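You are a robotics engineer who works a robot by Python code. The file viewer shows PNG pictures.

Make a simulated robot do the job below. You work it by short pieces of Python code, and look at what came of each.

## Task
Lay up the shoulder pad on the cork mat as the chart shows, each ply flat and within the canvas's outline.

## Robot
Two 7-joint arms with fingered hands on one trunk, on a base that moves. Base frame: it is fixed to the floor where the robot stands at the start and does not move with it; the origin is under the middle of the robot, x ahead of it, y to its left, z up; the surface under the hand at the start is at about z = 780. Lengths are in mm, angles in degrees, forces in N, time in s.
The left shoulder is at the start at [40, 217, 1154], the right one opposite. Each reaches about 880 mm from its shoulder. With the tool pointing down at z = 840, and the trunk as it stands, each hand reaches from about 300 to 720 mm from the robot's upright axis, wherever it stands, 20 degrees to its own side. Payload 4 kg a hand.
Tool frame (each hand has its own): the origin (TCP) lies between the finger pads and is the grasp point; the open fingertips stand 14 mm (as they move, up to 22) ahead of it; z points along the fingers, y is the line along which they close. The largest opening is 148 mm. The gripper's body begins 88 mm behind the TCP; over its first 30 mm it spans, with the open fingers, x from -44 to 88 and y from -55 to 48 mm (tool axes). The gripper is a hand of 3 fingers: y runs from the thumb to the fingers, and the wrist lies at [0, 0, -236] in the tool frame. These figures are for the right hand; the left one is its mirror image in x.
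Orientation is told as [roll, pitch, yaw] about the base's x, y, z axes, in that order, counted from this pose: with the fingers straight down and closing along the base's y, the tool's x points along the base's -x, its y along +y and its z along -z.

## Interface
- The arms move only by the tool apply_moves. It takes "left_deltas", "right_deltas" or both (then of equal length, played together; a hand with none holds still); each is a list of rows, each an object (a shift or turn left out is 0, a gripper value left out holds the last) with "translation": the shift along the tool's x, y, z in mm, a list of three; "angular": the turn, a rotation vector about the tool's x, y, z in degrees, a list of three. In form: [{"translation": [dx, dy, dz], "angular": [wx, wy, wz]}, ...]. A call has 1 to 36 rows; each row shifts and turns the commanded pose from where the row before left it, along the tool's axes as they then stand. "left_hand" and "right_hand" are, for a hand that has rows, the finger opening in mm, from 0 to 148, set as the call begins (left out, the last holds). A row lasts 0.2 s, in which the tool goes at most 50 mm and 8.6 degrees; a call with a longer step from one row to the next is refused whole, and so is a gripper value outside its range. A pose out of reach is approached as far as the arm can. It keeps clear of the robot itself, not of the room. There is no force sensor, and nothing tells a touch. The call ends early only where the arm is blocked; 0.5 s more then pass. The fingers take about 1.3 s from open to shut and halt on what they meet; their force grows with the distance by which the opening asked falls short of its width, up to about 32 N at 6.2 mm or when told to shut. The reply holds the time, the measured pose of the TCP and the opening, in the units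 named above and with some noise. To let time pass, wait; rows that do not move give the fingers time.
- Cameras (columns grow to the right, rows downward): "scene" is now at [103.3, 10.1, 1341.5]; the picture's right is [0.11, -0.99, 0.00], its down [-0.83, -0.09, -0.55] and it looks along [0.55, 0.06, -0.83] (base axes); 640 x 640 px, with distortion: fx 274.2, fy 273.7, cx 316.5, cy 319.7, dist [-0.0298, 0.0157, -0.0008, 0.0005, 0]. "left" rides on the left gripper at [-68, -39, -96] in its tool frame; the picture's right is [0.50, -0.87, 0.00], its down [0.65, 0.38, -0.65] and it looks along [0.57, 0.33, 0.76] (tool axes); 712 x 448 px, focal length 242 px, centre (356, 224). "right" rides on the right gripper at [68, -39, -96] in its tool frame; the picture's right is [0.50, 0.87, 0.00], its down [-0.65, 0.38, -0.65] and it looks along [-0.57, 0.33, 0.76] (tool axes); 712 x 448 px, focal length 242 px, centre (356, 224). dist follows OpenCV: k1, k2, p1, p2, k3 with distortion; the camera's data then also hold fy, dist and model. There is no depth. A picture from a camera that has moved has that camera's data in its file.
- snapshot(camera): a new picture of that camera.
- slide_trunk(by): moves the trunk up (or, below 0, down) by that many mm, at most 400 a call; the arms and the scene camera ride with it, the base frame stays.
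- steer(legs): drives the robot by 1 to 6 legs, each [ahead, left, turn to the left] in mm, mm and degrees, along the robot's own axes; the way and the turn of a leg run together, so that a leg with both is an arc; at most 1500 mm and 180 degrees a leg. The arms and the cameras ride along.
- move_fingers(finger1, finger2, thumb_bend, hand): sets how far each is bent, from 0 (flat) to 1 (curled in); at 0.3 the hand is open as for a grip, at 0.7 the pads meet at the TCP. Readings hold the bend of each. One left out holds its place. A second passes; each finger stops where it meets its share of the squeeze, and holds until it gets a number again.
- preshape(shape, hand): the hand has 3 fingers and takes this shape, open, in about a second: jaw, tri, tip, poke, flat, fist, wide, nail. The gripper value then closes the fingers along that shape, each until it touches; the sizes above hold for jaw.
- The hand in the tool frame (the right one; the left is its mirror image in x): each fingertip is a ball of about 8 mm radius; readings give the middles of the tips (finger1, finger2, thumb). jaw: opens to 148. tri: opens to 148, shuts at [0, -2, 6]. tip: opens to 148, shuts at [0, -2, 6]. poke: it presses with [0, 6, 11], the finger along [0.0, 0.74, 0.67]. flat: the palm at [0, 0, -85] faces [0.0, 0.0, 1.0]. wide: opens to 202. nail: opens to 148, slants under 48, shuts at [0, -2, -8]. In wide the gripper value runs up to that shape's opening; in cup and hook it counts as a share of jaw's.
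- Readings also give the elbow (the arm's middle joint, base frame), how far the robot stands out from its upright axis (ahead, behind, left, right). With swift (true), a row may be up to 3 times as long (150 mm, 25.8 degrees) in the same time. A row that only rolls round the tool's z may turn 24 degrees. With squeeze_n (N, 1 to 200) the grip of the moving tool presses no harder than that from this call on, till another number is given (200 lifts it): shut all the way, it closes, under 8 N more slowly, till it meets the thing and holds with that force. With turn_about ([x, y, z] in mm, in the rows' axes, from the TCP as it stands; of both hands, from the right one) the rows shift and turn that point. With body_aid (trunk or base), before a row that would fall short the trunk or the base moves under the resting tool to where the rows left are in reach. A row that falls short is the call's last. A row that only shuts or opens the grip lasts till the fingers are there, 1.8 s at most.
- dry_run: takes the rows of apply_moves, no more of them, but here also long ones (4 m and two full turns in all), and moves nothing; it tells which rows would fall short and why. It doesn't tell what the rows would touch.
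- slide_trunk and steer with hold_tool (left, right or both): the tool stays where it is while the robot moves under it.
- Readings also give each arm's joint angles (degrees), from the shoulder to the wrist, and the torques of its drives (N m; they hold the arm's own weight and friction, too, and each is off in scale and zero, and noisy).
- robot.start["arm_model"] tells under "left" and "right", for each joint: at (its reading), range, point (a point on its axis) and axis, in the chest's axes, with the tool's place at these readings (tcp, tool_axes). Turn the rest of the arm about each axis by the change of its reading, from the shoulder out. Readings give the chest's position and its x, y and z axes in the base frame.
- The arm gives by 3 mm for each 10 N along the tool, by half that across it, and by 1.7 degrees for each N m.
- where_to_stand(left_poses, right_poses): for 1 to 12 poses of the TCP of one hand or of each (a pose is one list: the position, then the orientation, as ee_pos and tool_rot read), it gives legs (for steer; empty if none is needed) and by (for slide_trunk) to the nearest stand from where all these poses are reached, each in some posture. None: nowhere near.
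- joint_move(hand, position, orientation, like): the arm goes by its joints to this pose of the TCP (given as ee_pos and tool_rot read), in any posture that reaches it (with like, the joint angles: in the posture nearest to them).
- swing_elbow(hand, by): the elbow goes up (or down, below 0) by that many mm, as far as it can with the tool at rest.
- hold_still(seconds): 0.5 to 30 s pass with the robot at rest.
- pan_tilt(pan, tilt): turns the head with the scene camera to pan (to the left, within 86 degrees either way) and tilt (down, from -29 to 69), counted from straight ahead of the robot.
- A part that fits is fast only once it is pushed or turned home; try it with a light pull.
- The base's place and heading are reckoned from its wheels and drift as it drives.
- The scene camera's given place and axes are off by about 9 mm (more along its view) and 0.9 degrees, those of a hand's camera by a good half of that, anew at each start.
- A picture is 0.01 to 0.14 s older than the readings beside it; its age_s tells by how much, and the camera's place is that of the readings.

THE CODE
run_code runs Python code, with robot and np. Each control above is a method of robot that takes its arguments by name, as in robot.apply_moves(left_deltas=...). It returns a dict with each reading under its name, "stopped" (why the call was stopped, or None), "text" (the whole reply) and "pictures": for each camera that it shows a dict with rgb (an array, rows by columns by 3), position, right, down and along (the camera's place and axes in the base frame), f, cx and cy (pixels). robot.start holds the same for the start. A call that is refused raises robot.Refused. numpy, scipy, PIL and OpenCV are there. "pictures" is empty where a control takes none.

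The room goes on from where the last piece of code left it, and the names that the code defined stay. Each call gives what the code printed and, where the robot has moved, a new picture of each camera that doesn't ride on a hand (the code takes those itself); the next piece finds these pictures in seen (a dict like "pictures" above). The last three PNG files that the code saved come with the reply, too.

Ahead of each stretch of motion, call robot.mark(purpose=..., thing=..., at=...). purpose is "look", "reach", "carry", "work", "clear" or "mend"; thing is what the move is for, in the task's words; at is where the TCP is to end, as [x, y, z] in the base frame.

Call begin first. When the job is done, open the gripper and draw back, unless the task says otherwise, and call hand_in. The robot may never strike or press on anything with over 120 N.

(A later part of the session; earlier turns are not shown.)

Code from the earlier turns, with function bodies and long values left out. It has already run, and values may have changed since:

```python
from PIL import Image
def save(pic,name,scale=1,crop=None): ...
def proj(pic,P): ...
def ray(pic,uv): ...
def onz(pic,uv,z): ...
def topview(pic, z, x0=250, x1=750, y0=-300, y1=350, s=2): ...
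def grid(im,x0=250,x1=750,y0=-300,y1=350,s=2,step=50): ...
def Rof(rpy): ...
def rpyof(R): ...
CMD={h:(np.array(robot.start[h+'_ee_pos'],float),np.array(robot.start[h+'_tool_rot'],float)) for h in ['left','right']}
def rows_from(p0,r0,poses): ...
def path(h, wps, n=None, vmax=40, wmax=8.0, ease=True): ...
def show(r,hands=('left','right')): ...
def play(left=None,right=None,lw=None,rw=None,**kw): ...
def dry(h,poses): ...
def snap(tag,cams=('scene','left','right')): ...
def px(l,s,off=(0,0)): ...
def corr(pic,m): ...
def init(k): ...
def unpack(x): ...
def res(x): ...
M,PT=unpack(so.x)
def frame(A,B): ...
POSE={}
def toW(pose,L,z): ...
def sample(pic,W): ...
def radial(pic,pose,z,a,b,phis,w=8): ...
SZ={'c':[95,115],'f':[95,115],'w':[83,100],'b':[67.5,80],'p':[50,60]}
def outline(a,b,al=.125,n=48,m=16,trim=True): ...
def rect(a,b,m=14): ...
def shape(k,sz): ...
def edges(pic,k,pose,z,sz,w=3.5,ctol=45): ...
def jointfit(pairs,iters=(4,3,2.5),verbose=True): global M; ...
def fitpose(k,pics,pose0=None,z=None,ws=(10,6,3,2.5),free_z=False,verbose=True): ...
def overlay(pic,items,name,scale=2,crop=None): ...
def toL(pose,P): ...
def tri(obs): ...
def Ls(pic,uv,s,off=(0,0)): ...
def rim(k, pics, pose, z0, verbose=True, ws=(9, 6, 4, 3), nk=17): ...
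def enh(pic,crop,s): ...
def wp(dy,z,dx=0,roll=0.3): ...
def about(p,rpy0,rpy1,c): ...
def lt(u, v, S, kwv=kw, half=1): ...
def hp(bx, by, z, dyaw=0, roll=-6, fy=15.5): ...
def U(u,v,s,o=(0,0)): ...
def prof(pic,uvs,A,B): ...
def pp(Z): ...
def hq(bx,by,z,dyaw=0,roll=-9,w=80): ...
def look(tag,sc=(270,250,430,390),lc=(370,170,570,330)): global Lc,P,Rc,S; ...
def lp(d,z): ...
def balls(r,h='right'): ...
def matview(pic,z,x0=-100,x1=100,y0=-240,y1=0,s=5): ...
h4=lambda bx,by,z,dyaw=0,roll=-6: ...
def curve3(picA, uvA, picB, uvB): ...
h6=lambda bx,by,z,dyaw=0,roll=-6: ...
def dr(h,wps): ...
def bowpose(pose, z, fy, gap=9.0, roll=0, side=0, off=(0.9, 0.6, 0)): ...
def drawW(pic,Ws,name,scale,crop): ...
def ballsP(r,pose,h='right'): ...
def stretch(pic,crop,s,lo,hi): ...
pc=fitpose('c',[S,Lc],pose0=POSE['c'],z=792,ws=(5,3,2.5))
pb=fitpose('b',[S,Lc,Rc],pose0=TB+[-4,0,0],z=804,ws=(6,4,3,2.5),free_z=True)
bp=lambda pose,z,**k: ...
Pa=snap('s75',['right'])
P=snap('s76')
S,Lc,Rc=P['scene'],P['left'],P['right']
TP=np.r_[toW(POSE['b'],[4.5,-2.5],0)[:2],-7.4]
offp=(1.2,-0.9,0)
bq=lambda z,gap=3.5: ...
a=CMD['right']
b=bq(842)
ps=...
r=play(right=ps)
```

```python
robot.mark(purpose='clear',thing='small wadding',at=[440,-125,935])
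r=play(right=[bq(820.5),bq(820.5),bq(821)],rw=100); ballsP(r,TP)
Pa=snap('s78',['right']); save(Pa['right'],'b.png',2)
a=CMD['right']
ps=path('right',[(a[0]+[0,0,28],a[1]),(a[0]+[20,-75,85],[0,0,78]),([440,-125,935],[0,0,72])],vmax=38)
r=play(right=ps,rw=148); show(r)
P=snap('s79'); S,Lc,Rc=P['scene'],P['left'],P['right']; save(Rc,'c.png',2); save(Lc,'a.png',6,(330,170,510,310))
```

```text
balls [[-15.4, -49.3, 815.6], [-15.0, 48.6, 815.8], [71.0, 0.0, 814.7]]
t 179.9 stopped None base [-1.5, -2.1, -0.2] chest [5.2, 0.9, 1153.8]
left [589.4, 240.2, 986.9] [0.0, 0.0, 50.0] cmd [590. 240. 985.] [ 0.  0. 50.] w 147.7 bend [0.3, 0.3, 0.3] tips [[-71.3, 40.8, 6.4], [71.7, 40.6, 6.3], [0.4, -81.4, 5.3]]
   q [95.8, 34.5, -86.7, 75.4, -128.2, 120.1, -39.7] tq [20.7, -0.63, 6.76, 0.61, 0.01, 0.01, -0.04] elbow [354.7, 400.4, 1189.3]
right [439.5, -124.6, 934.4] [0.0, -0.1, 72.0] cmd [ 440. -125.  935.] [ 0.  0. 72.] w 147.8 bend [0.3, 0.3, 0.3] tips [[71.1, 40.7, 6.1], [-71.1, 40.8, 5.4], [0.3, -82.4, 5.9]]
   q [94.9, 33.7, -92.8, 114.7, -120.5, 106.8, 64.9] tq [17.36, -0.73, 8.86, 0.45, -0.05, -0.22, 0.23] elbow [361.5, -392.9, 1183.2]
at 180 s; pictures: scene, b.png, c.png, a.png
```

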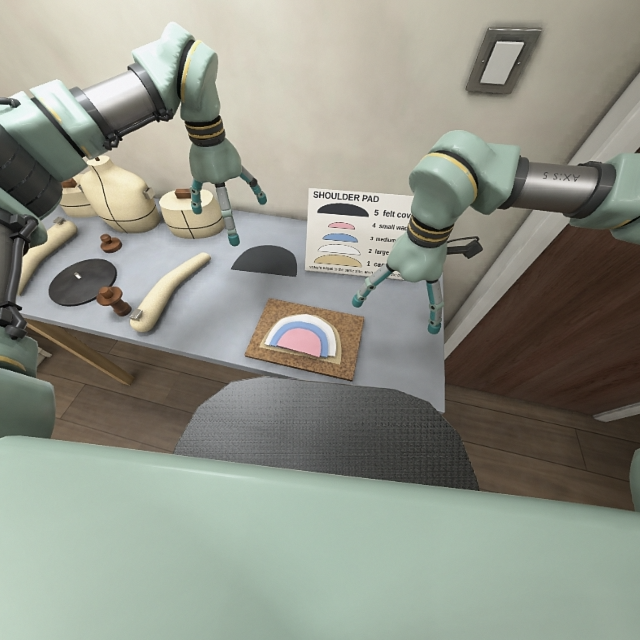

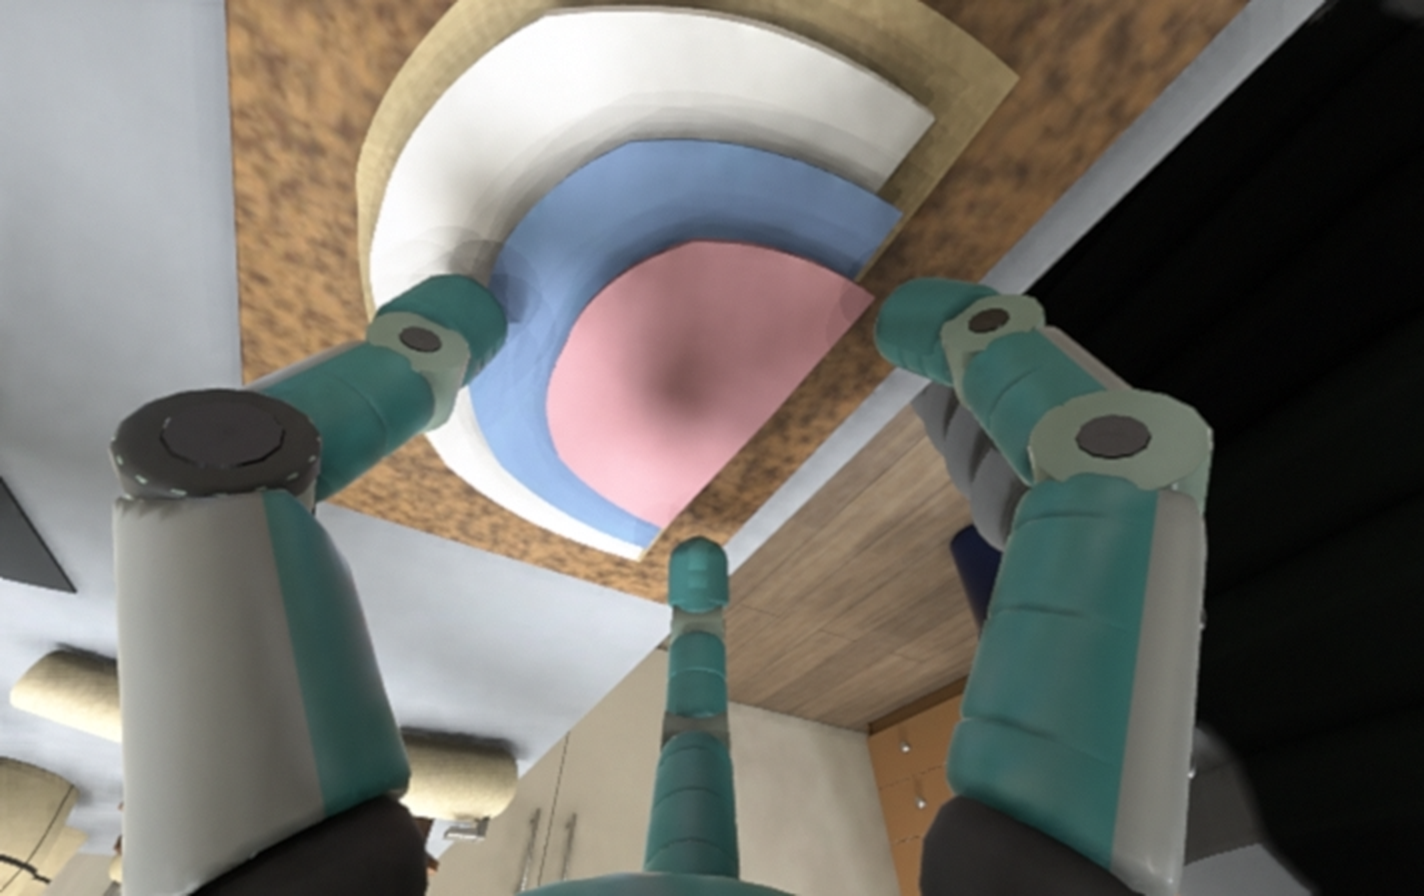

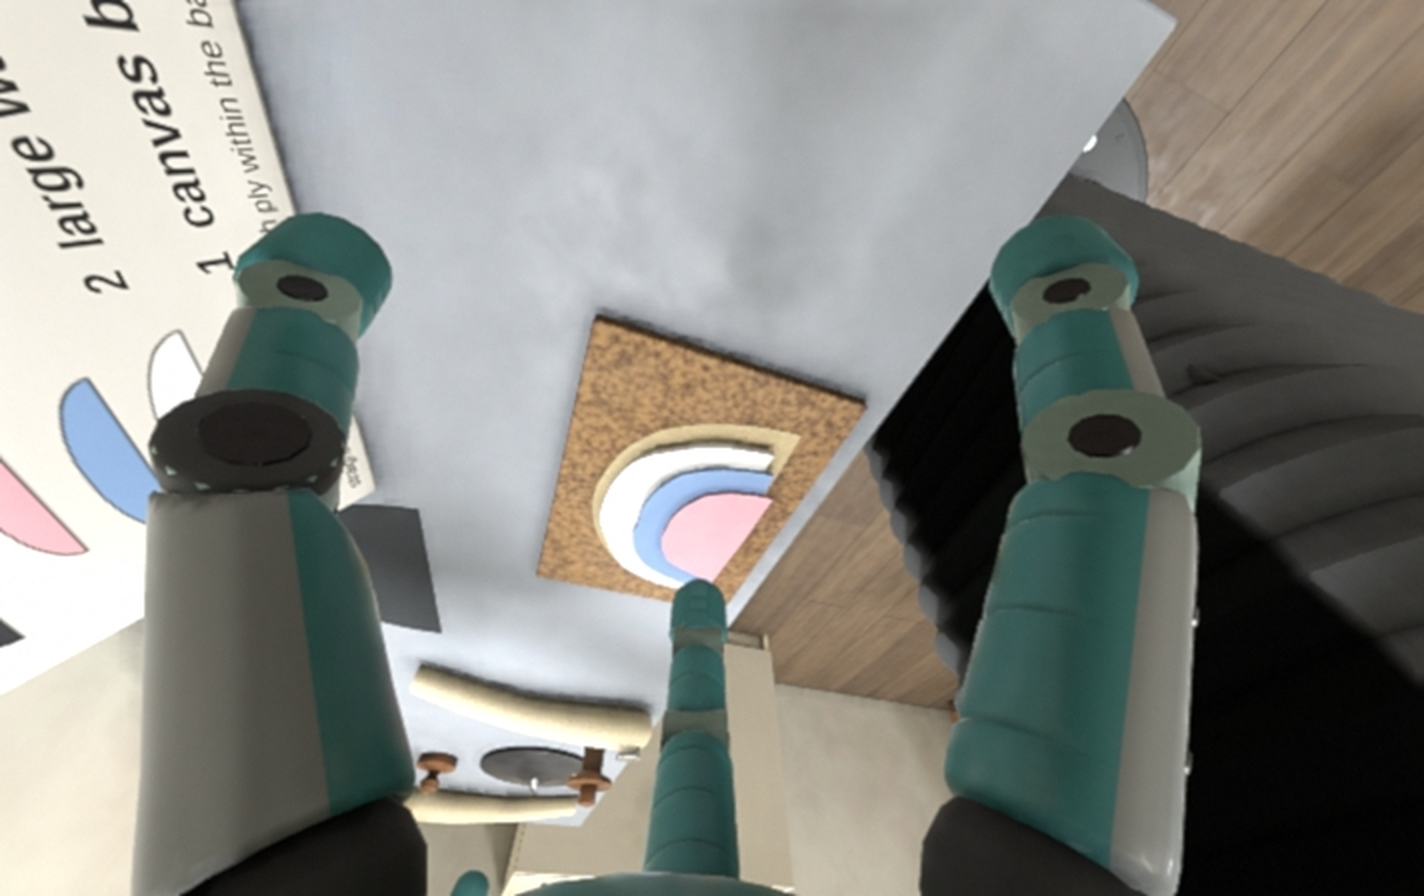

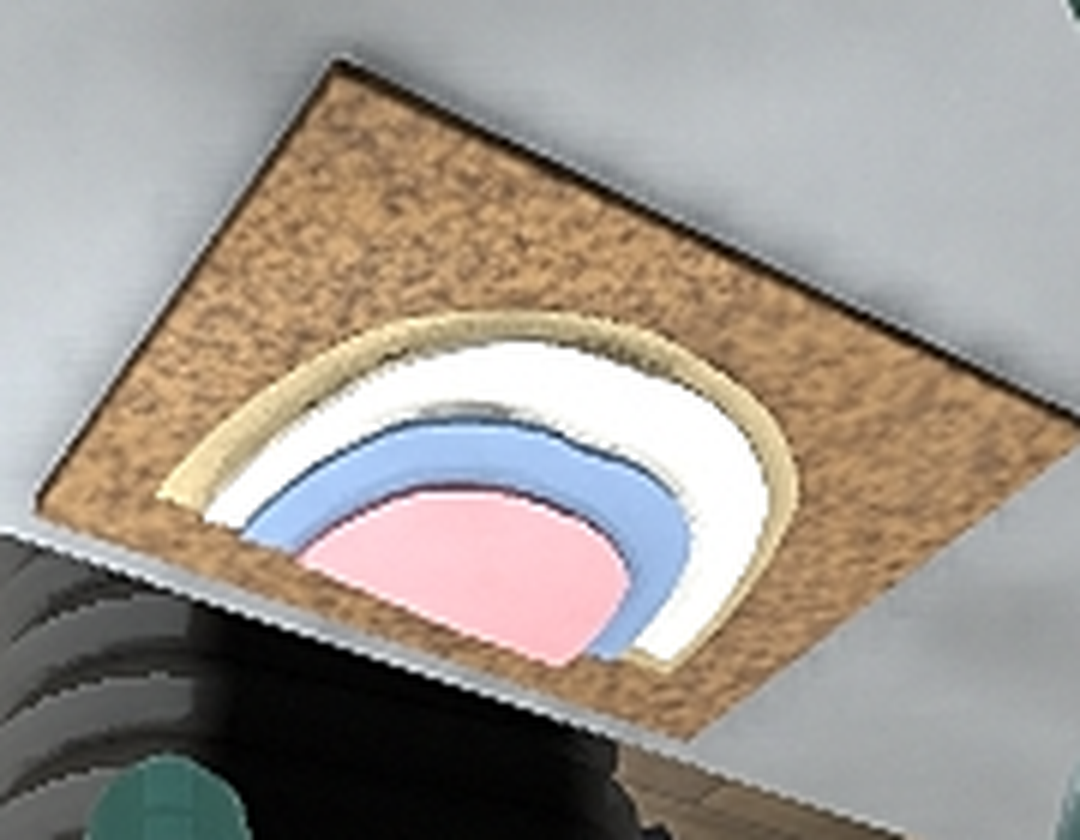

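```python
pm=fitpose('m',[S,Lc,Rc],ws=(5,3,2.5))
for pic in (S,Lc,Rc): fitpose('m',[pic],ws=(5,3,2.5))
pc=fitpose('c',[S,Lc,Rc],pose0=POSE['c'],z=792,ws=(4,3,2.5))
pk=fitpose('p',[S,Lc,Rc],pose0=TP+[-7,0,0],z=808,ws=(6,4,3,2.5),free_z=True)
pb=fitpose('b',[S,Lc,Rc],pose0=POSE['b'],z=804,ws=(4,3,2.5),free_z=True)
for n,p in (('pink',pk),('blue',pb)): print(n,'in canvas',toL(pc,p),p[2]-pc[2])
Wp=rim('p',[S,Lc,Rc],pk,808,ws=(5,4,3))
Image.fromarray(matview(S,792,y0=-120,y1=120)).save('a.png'); Image.fromarray(matview(S,808,y0=-120,y1=120)).save('b.png'); save(Rc,'c.png',10,(285,200,415,310))
```

```text
m pose [420.42  61.66  -7.99] z 790.4 n [56, 56, 51] mad px 0.37 p90 1.75
m pose [421.32  61.7   -8.08] z 790.4 n [56] mad px 0.12 p90 0.34
m pose [419.81  62.33  -7.77] z 790.4 n [56] mad px 0.09 p90 0.76
m pose [420.14  59.31  -8.13] z 790.4 n [51] mad px 0.29 p90 1.71
c pose [364.09  71.83  -7.1 ] z 792 n [19, 40, 29] mad px 0.2 p90 0.89
p pose [368.63  74.7  -10.48] z 807.6 n [63, 62, 40] mad px 0.33 p90 1.13
b pose [370.14  74.11  -6.85] z 803.3 n [51, 50, 44] mad px 0.52 p90 1.18
pink in canvas [4.15 3.41] -3.377910155299011
blue in canvas [5.72 3.02] 0.2503058148628945
arc  y [-50 -49 -47 -44 -41 -36 -29 -22 -14  -6   1   9  17  24  31  38  42  46  48  50]
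     z [804.4 804.9 805.  805.1 805.6 806.4 807.3 808.2 809.3 809.9 810.1 810.  809.5 809.2 808.7 807.8 807.2 807.4 807.1 806.9]
edge y [ 47  42  37  32  28  23  18  13   8   4  -1  -6 -11 -16 -20 -25 -30 -35 -39 -44]
     z [807.6 807.5 807.5 807.6 807.7 807.7 807.8 807.8 807.9 808.  808.1 808.1 808.3 808.5 808.2 807.7 807.4 807.1 806.8 806.6]
at 180 s; pictures: a.png, b.png, c.png
```

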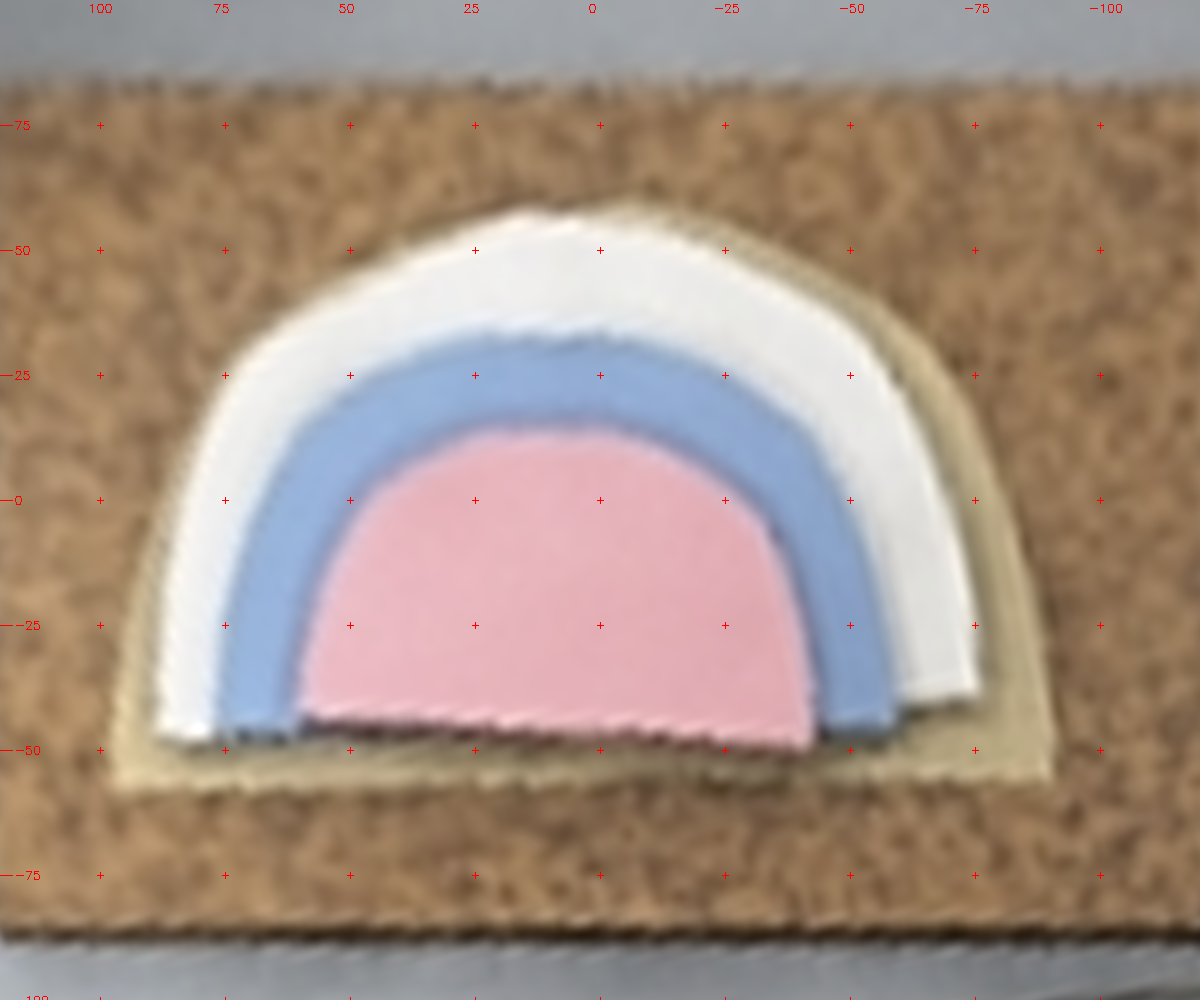

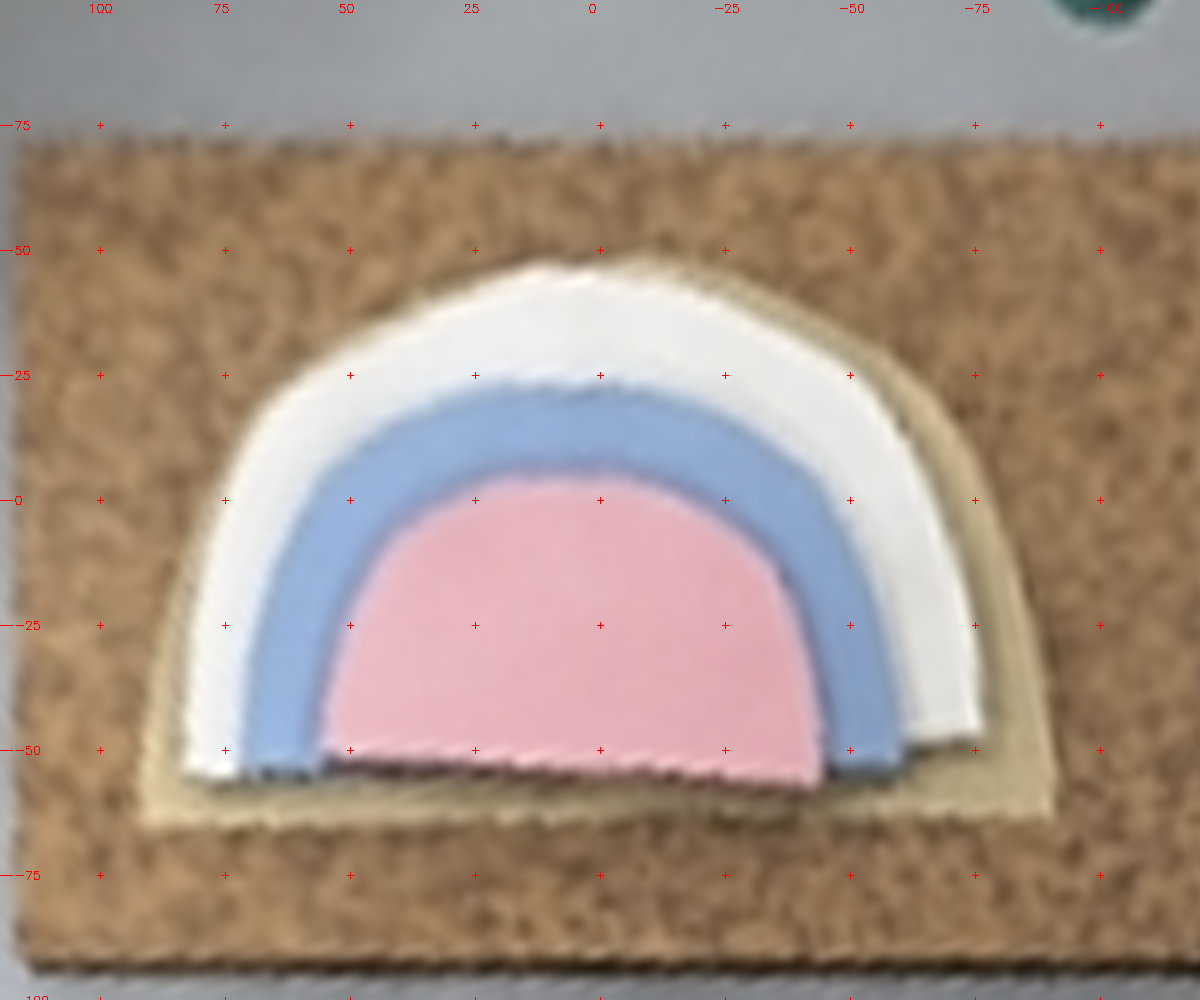

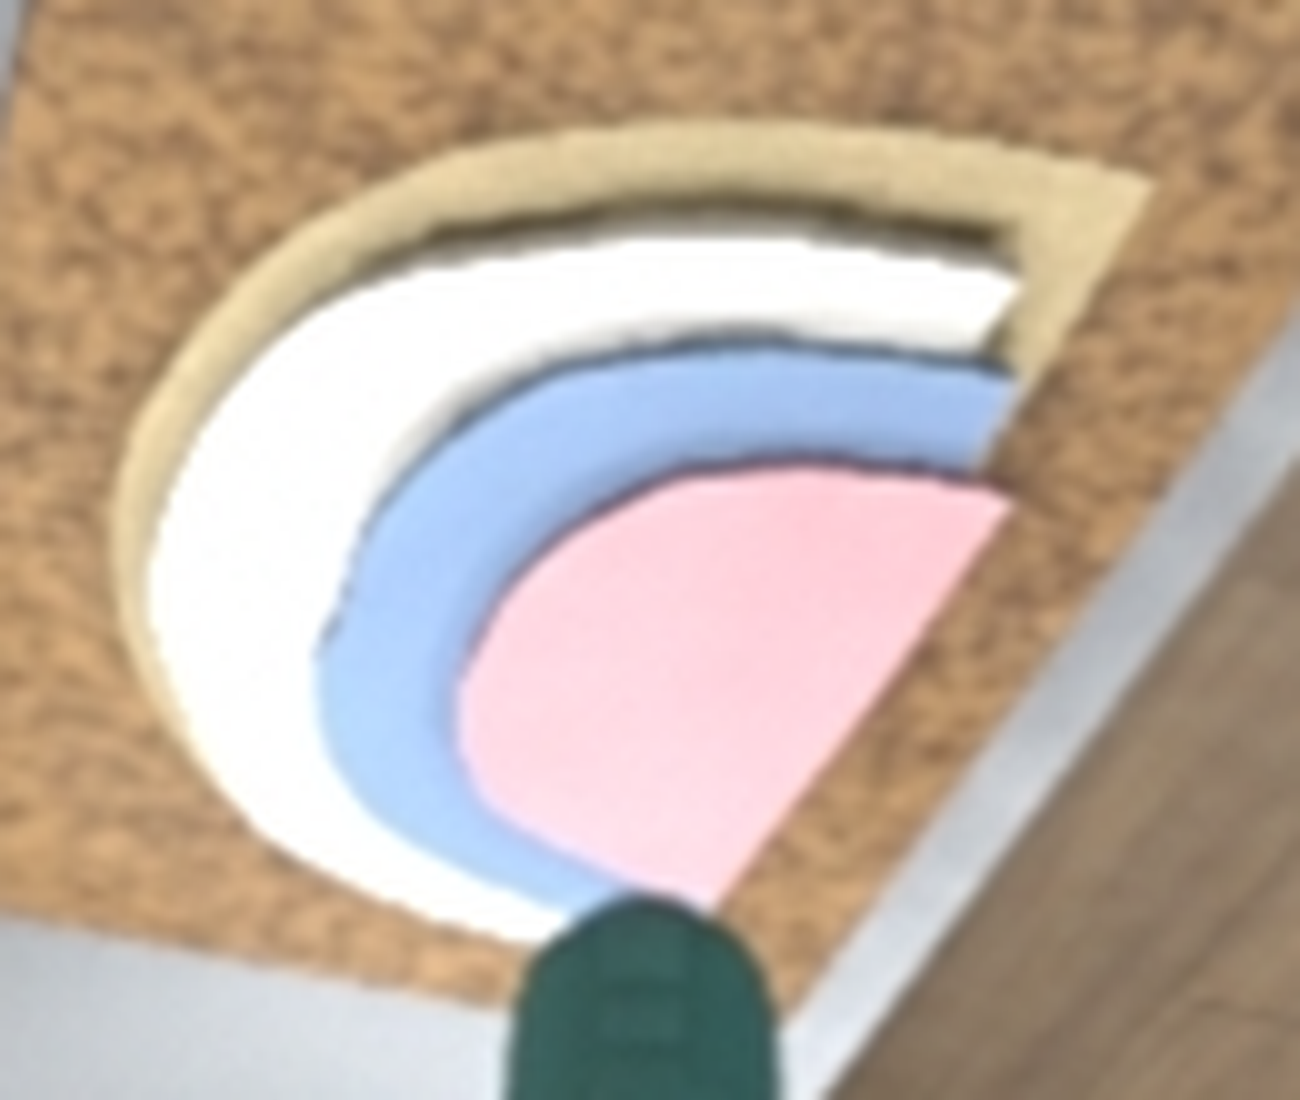

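```python
POSE['c']=pc; POSE['b']=pb; POSE['p']=pk
kw4=dict(x0=520,x1=860,y0=40,y1=480,s=3)
Image.fromarray(grid(topview(corr(S,M['scene']),781.5,**kw4),**kw4)).save('a.png')
Image.fromarray(grid(topview(corr(Lc,M['left']),781.5,**kw4),**kw4)).save('b.png')
save(Lc,'c.png',2)
pf=fitpose('f',[S,Lc],ws=(4,3,2.5)); fitpose('f',[Lc],ws=(4,3,2.5))
Lf,Nf=outline(*SZ['f'],n=41,m=2,trim=False); print(np.round(Lf[:21],1).tolist())
for yaw in (27.3,147.3):
    t=toW(POSE['f'],[67,0],794); tc=toW(POSE['c'],[67,0],825)
    print(yaw,t); dr('left',[(t+[0,0,50],[0,0,yaw]),(t,[0,0,yaw]),(t+[0,0,70],[0,0,yaw]),(tc+[0,0,30],[0,0,yaw-4.4]),(tc,[0,0,yaw-4.4])])
```

```text
f pose [612.96 209.58  -2.74] z 782.8 n [64, 40] mad px 0.21 p90 0.5
f pose [613.   209.87  -2.73] z 782.8 n [40] mad px 0.3 p90 0.72
[[0.0, -94.7], [9.1, -94.5], [18.1, -93.7], [27.0, -92.4], [35.9, -90.7], [44.6, -88.4], [53.2, -85.7], [61.6, -82.5], [69.8, -78.9], [77.9, -74.9], [85.8, -70.4], [91.2, -63.9], [96.1, -57.3], [100.5, -50.6], [104.4, -43.7], [107.7, -36.6], [110.5, -29.5], [112.6, -22.2], [114.2, -14.8], [115.1, -7.4], [115.4, 0.0]]
27.3 [680.21 205.09 794.  ]
20 left hand would fall short: row 7 (row 7: the arm is stretched; short by 10.0 mm and 0.0 degrees; another posture of the arm reaches the last pose; with body_aid the robot looks for a place from which the rows are in reach) | left fingertips at the last pose, as now bent (base frame): [[480.0, 128.0, 821.0], [349.0, 73.0, 821.0], [462.0, -13.0, 821.0]]
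147.3 [680.21 205.09 794.  ]
36 left hand would fall short: row 21 (row 21: the arm is stretched; short by 9.0 mm and 0.0 degrees; another posture of the arm reaches the last pose; with body_aid the robot looks for a place from which the rows are in reach) | left fingertips at the last pose, as now bent (base frame): [[349.0, 73.0, 820.0], [462.0, -13.0, 821.0], [480.0, 128.0, 821.0]]
at 180 s; pictures: scene, a.png, b.png, c.png
```

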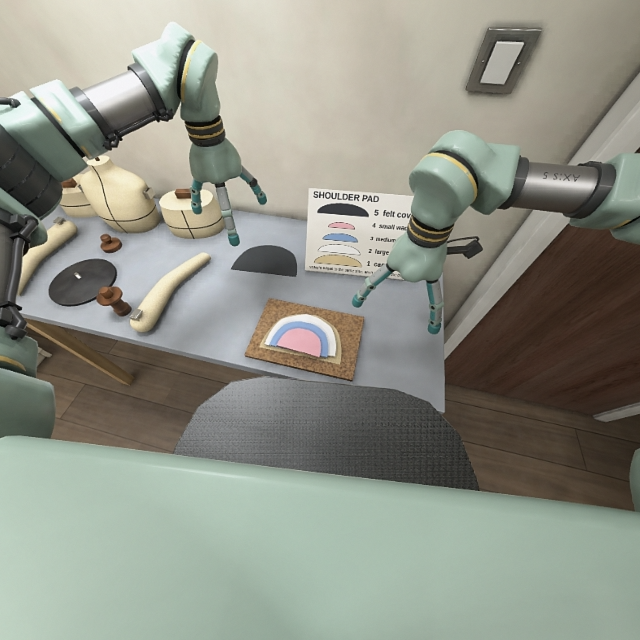

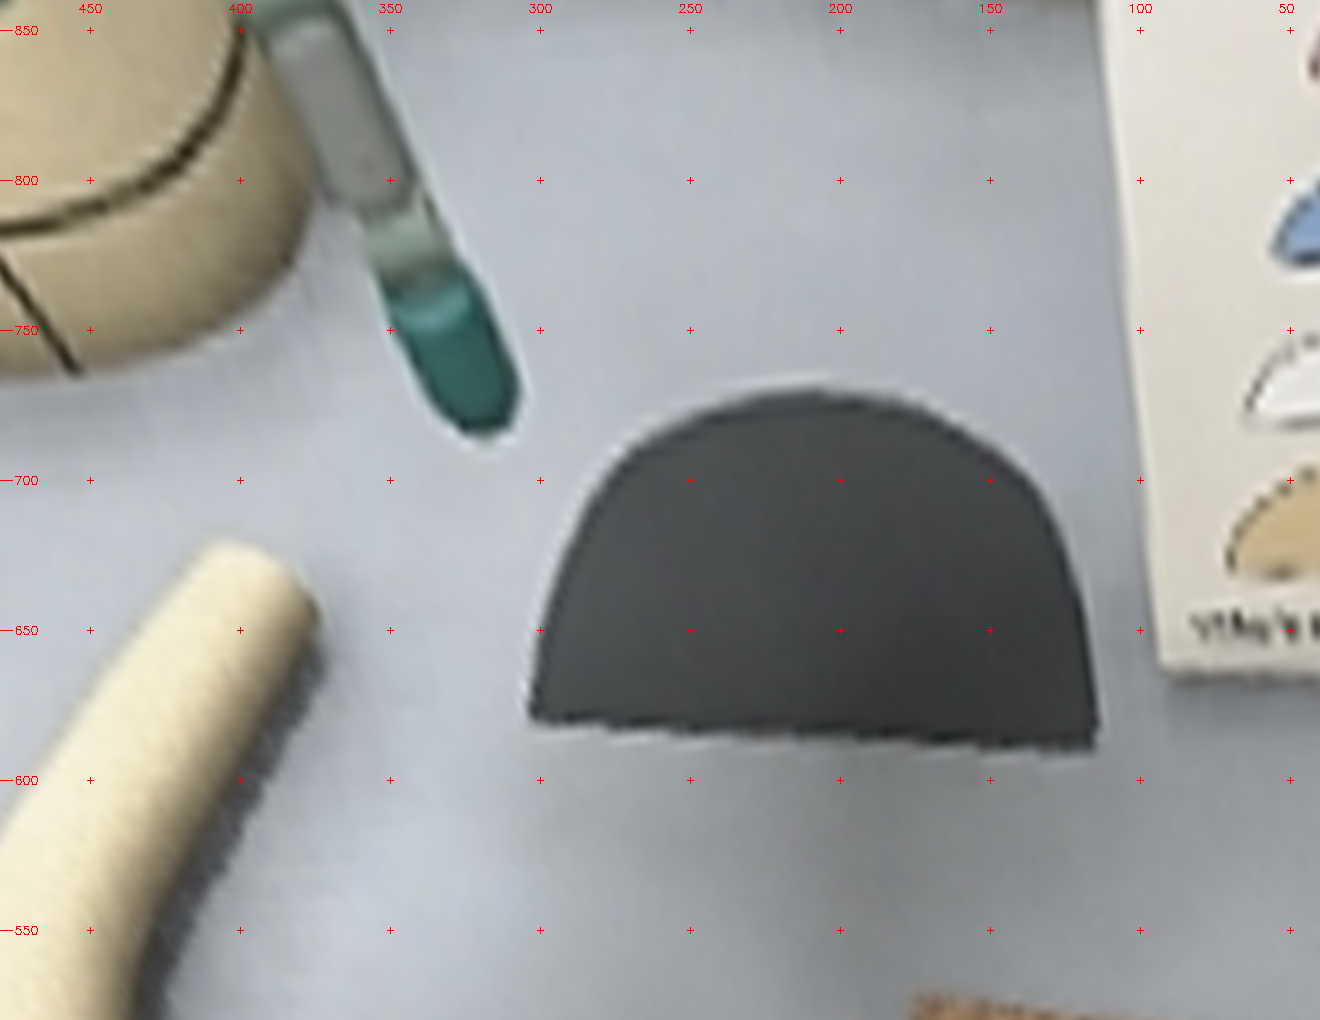

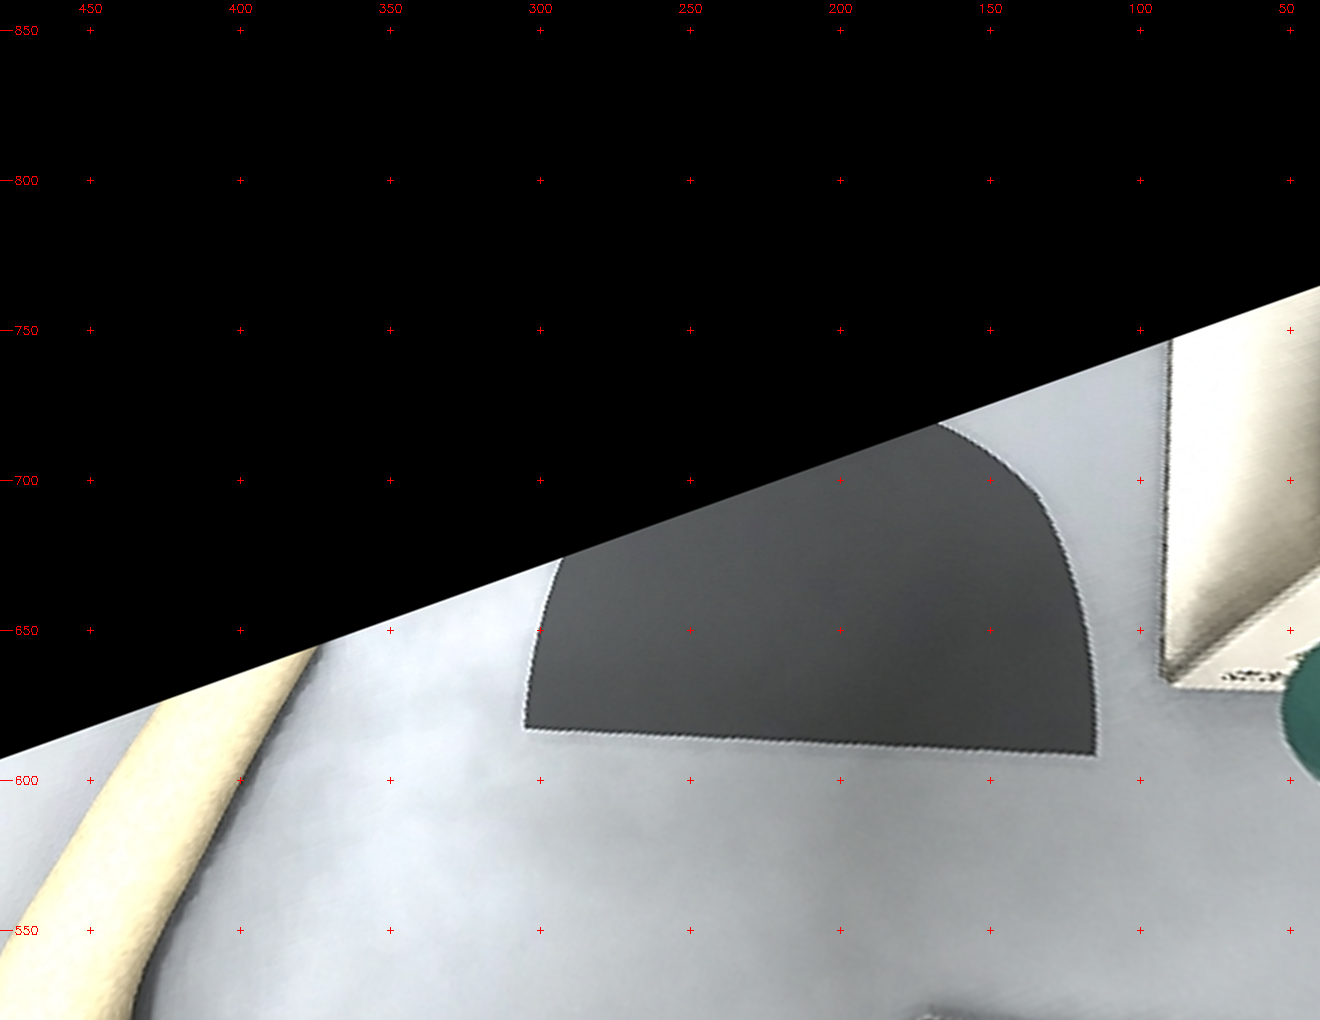

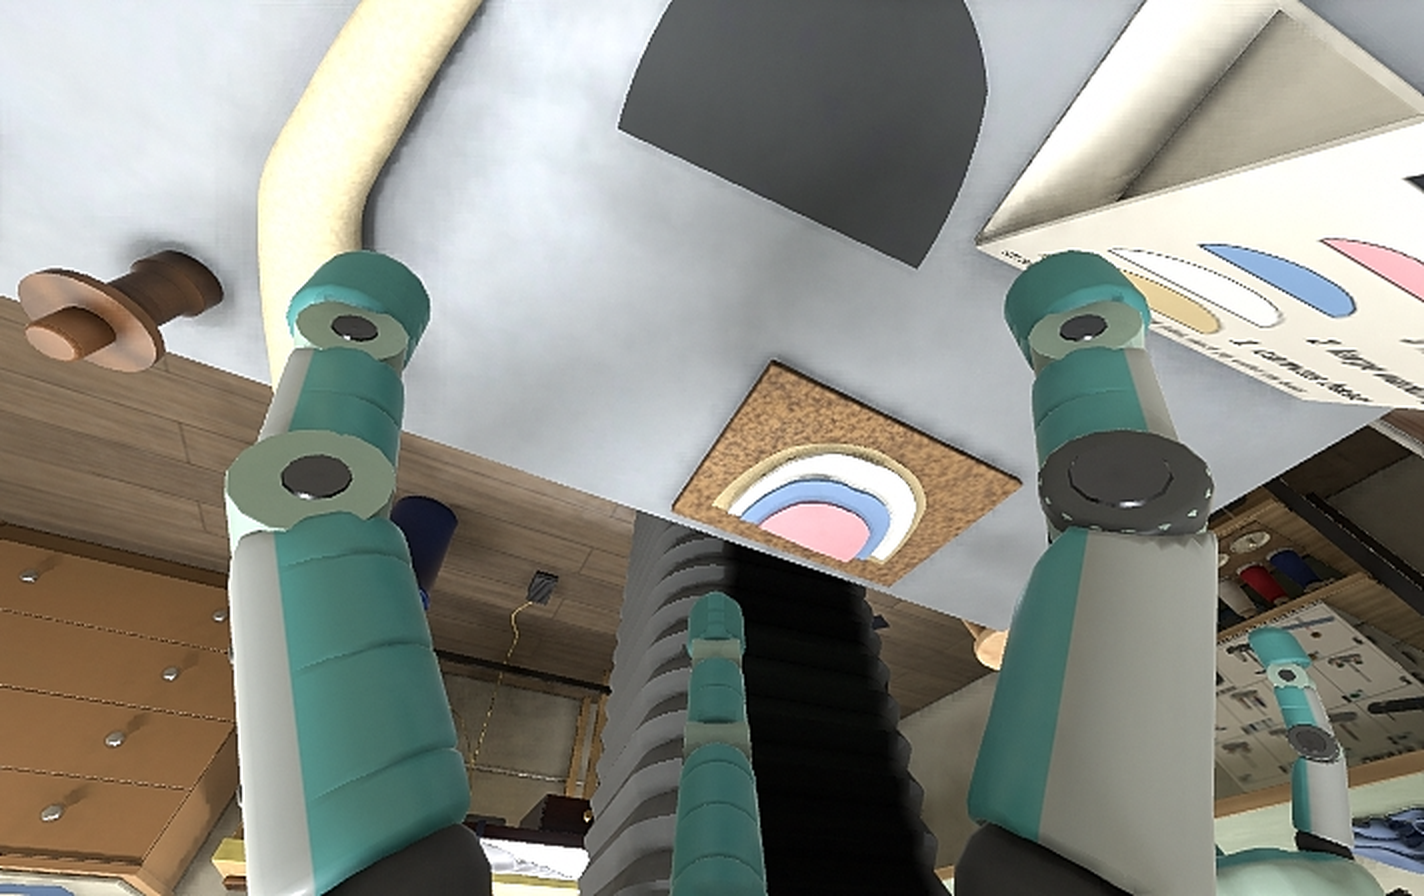

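```python
print(r['text'][:1800])
for x in (57.5,67,75):
    t=toW(POSE['f'],[x,0],793); tc=toW(POSE['c'],[x,0],822)
    w=robot.where_to_stand(left_poses=[[*map(float,t),0,0,27.3],[*map(float,tc),0,0,23]])
    print(x,t,w['text'][:300])
```

```text
time: 179.9
left_ee_pos: [589.4, 240.2, 986.9]
left_tool_rot: [0.0, 0.0, 50.0]
left_width: 147.7
left_shape: jaw
left_bend: [0.3, 0.3, 0.3]
left_fingertips: [[-71.3, 40.8, 6.4], [71.7, 40.6, 6.3], [0.4, -81.4, 5.3]]
left_joint angles: [95.8, 34.5, -86.7, 75.4, -128.2, 120.1, -39.7]
left_joint torques: [20.7, -0.63, 6.76, 0.61, 0.01, 0.01, -0.04]
left_elbow: [354.7, 400.4, 1189.3]
right_ee_pos: [439.5, -124.6, 934.4]
right_tool_rot: [0.0, -0.1, 72.0]
right_width: 147.8
right_shape: jaw
right_bend: [0.3, 0.3, 0.3]
right_fingertips: [[71.1, 40.7, 6.1], [-71.1, 40.8, 5.4], [0.3, -82.4, 5.9]]
right_joint angles: [94.9, 33.7, -92.8, 114.7, -120.5, 106.8, 64.9]
right_joint torques: [17.36, -0.73, 8.86, 0.45, -0.05, -0.22, 0.23]
right_elbow: [361.5, -392.9, 1183.2]
right joints allow a turn about the tool's z of: [140.0, -240.0]
trunk travel left (down, up): [-325.0, 181.0]
robot x, y, heading: [-1.5, -2.1, -0.2]
stands out: [693.0, 276.0, 469.0, 456.0]
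chest position: [5.2, 0.9, 1153.8]
chest axes: [[1.0, 0.0, -0.005], [0.0, 1.0, -0.0003], [0.005, 0.0003, 1.0]]
head pan, tilt: [6.1, 56.2]
57.5 [670.72 205.54 793.  ] legs: [[75.0, 0.0, 0.0], [0.0, 0.0, -15.0]]
by: 0.0
67 [680.21 205.09 793.  ] legs: [[75.0, 0.0, 0.0], [0.0, 0.0, -15.0]]
by: 0.0
75 [688.2  204.71 793.  ] legs: [[75.0, 0.0, 0.0], [0.0, 0.0, -15.0]]
by: 0.0
at 180 s; pictures: scene
```

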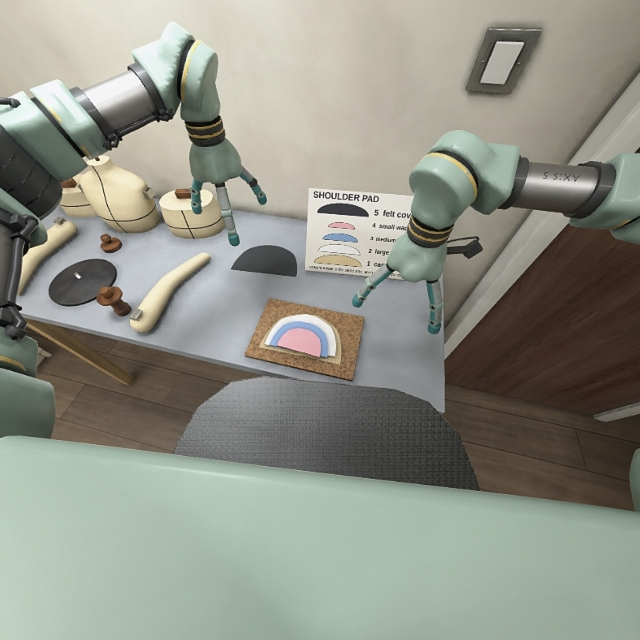

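```python
for dz in (0,50,100,140):
    for x in (57.5,67,77):
        t=toW(POSE['f'],[x,0],793+dz)
        ps=path('left',[(t+[-10,0,40],[0,0,27.3]),(t,[0,0,27.3])],vmax=48)
        rr=robot.dry_run(left_deltas=rows_from(*CMD['left'],ps)); print(dz,x,rr['text'][:130].replace('\n',' | '))
```

```text
0 57.5 every row is in reach | left fingertips at the last pose, as now bent (base frame): [[715.0, 274.0, 789.0], [589.0, 208.0, 789.0], [
0 67 left hand would fall short: row 7 (row 7: the arm is stretched; short by 7.0 mm and 0.0 degrees; the last pose is in reach with th
0 77 left hand would fall short: row 6, 7 (row 6: the arm is stretched; short by 18.0 mm and 0.0 degrees; no clear posture reaches the 
50 57.5 every row is in reach | left fingertips at the last pose, as now bent (base frame): [[715.0, 274.0, 839.0], [588.0, 209.0, 839.0], [
50 67 every row is in reach | left fingertips at the last pose, as now bent (base frame): [[724.0, 273.0, 839.0], [598.0, 208.0, 839.0], [
50 77 left hand would fall short: row 6, 7 (row 6: the arm is stretched; short by 4.0 mm and 0.0 degrees; no clear posture reaches the l
100 57.5 every row is in reach | left fingertips at the last pose, as now bent (base frame): [[715.0, 274.0, 889.0], [588.0, 209.0, 889.0], [
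100 67 every row is in reach | left fingertips at the last pose, as now bent (base frame): [[724.0, 273.0, 889.0], [598.0, 208.0, 889.0], [
100 77 every row is in reach | left fingertips at the last pose, as now bent (base frame): [[734.0, 273.0, 889.0], [608.0, 208.0, 889.0], [
140 57.5 every row is in reach | left fingertips at the last pose, as now bent (base frame): [[714.0, 274.0, 929.0], [588.0, 209.0, 929.0], [
140 67 every row is in reach | left fingertips at the last pose, as now bent (base frame): [[724.0, 273.0, 929.0], [598.0, 208.0, 929.0], [
140 77 every row is in reach | left fingertips at the last pose, as now bent (base frame): [[734.0, 273.0, 929.0], [608.0, 208.0, 929.0], [
at 180 s; pictures: scene
```

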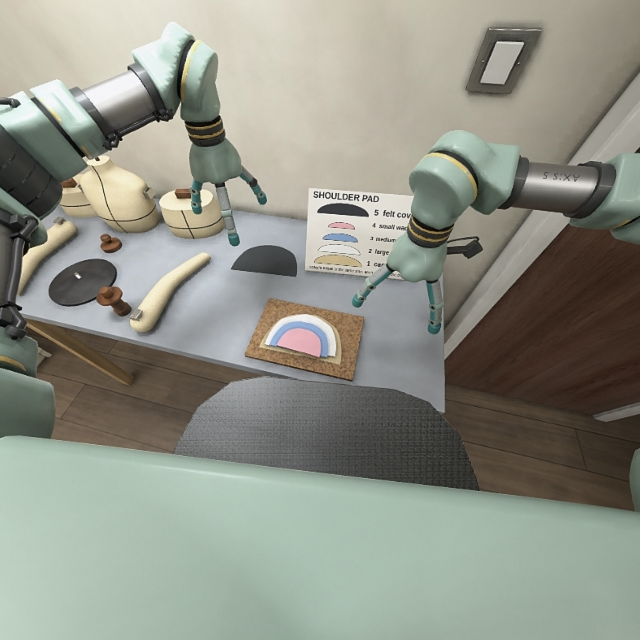

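```python
robot.mark(purpose='reach',thing='felt cover',at=[590,240,895])
r=robot.slide_trunk(by=-90)
for h in CMD: CMD[h]=(CMD[h][0]-[0,0,90],CMD[h][1])
show(r)
P=snap('s80'); S,Lc,Rc=P['scene'],P['left'],P['right']
for pic in (S,Lc,Rc): fitpose('m',[pic],ws=(5,3,2.5))
pc2=fitpose('c',[S,Lc,Rc],pose0=POSE['c'],z=792,ws=(4,3,2.5))
pk2=fitpose('p',[S,Lc,Rc],pose0=POSE['p'],z=808,ws=(4,3,2.5),free_z=True)
print(toL(pc2,pk2),pk2[2]-pc2[2])
save(S,'a.png',7,(230,280,390,400)); save(Rc,'c.png',2)
```

```text
t 181.6 stopped None base [-1.5, -2.1, -0.2] chest [5.6, -0.2, 1064.0]
left [589.1, 239.5, 898.8] [-0.2, 0.0, 49.9] cmd [590. 240. 895.] [ 0.  0. 50.] w 147.7 bend [0.3, 0.3, 0.3] tips [[-71.3, 40.8, 6.4], [71.7, 40.6, 6.3], [0.4, -81.4, 5.3]]
   q [95.9, 34.4, -86.7, 75.3, -128.2, 120.2, -39.9] tq [20.21, -1.22, 6.67, 0.34, -0.05, -0.09, -0.02] elbow [355.5, 396.8, 1099.4]
right [438.7, -123.6, 847.3] [0.0, -0.2, 72.0] cmd [ 440. -125.  845.] [ 0.  0. 72.] w 147.8 bend [0.3, 0.3, 0.3] tips [[71.1, 40.7, 6.1], [-71.1, 40.8, 5.4], [0.3, -82.4, 5.9]]
   q [94.4, 33.7, -91.8, 114.7, -121.2, 107.9, 64.4] tq [17.33, -0.62, 8.5, 0.45, -0.08, -0.3, 0.16] elbow [360.5, -394.7, 1087.9]
m pose [420.72  61.58  -7.96] z 790.4 n [52] mad px 0.11 p90 0.3
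m pose [420.1   62.34  -8.02] z 790.4 n [38] mad px 0.11 p90 1.47
m pose [421.01  61.96  -8.1 ] z 790.4 n [49] mad px 0.2 p90 1.25
c pose [364.44  72.83  -7.25] z 792 n [22, 36, 31] mad px 0.36 p90 0.95
p pose [368.81  75.02 -10.51] z 807.2 n [63, 63, 39] mad px 0.3 p90 1.26
[4.07 2.73] -3.261355487059485
at 182 s; pictures: scene, a.png, c.png
```

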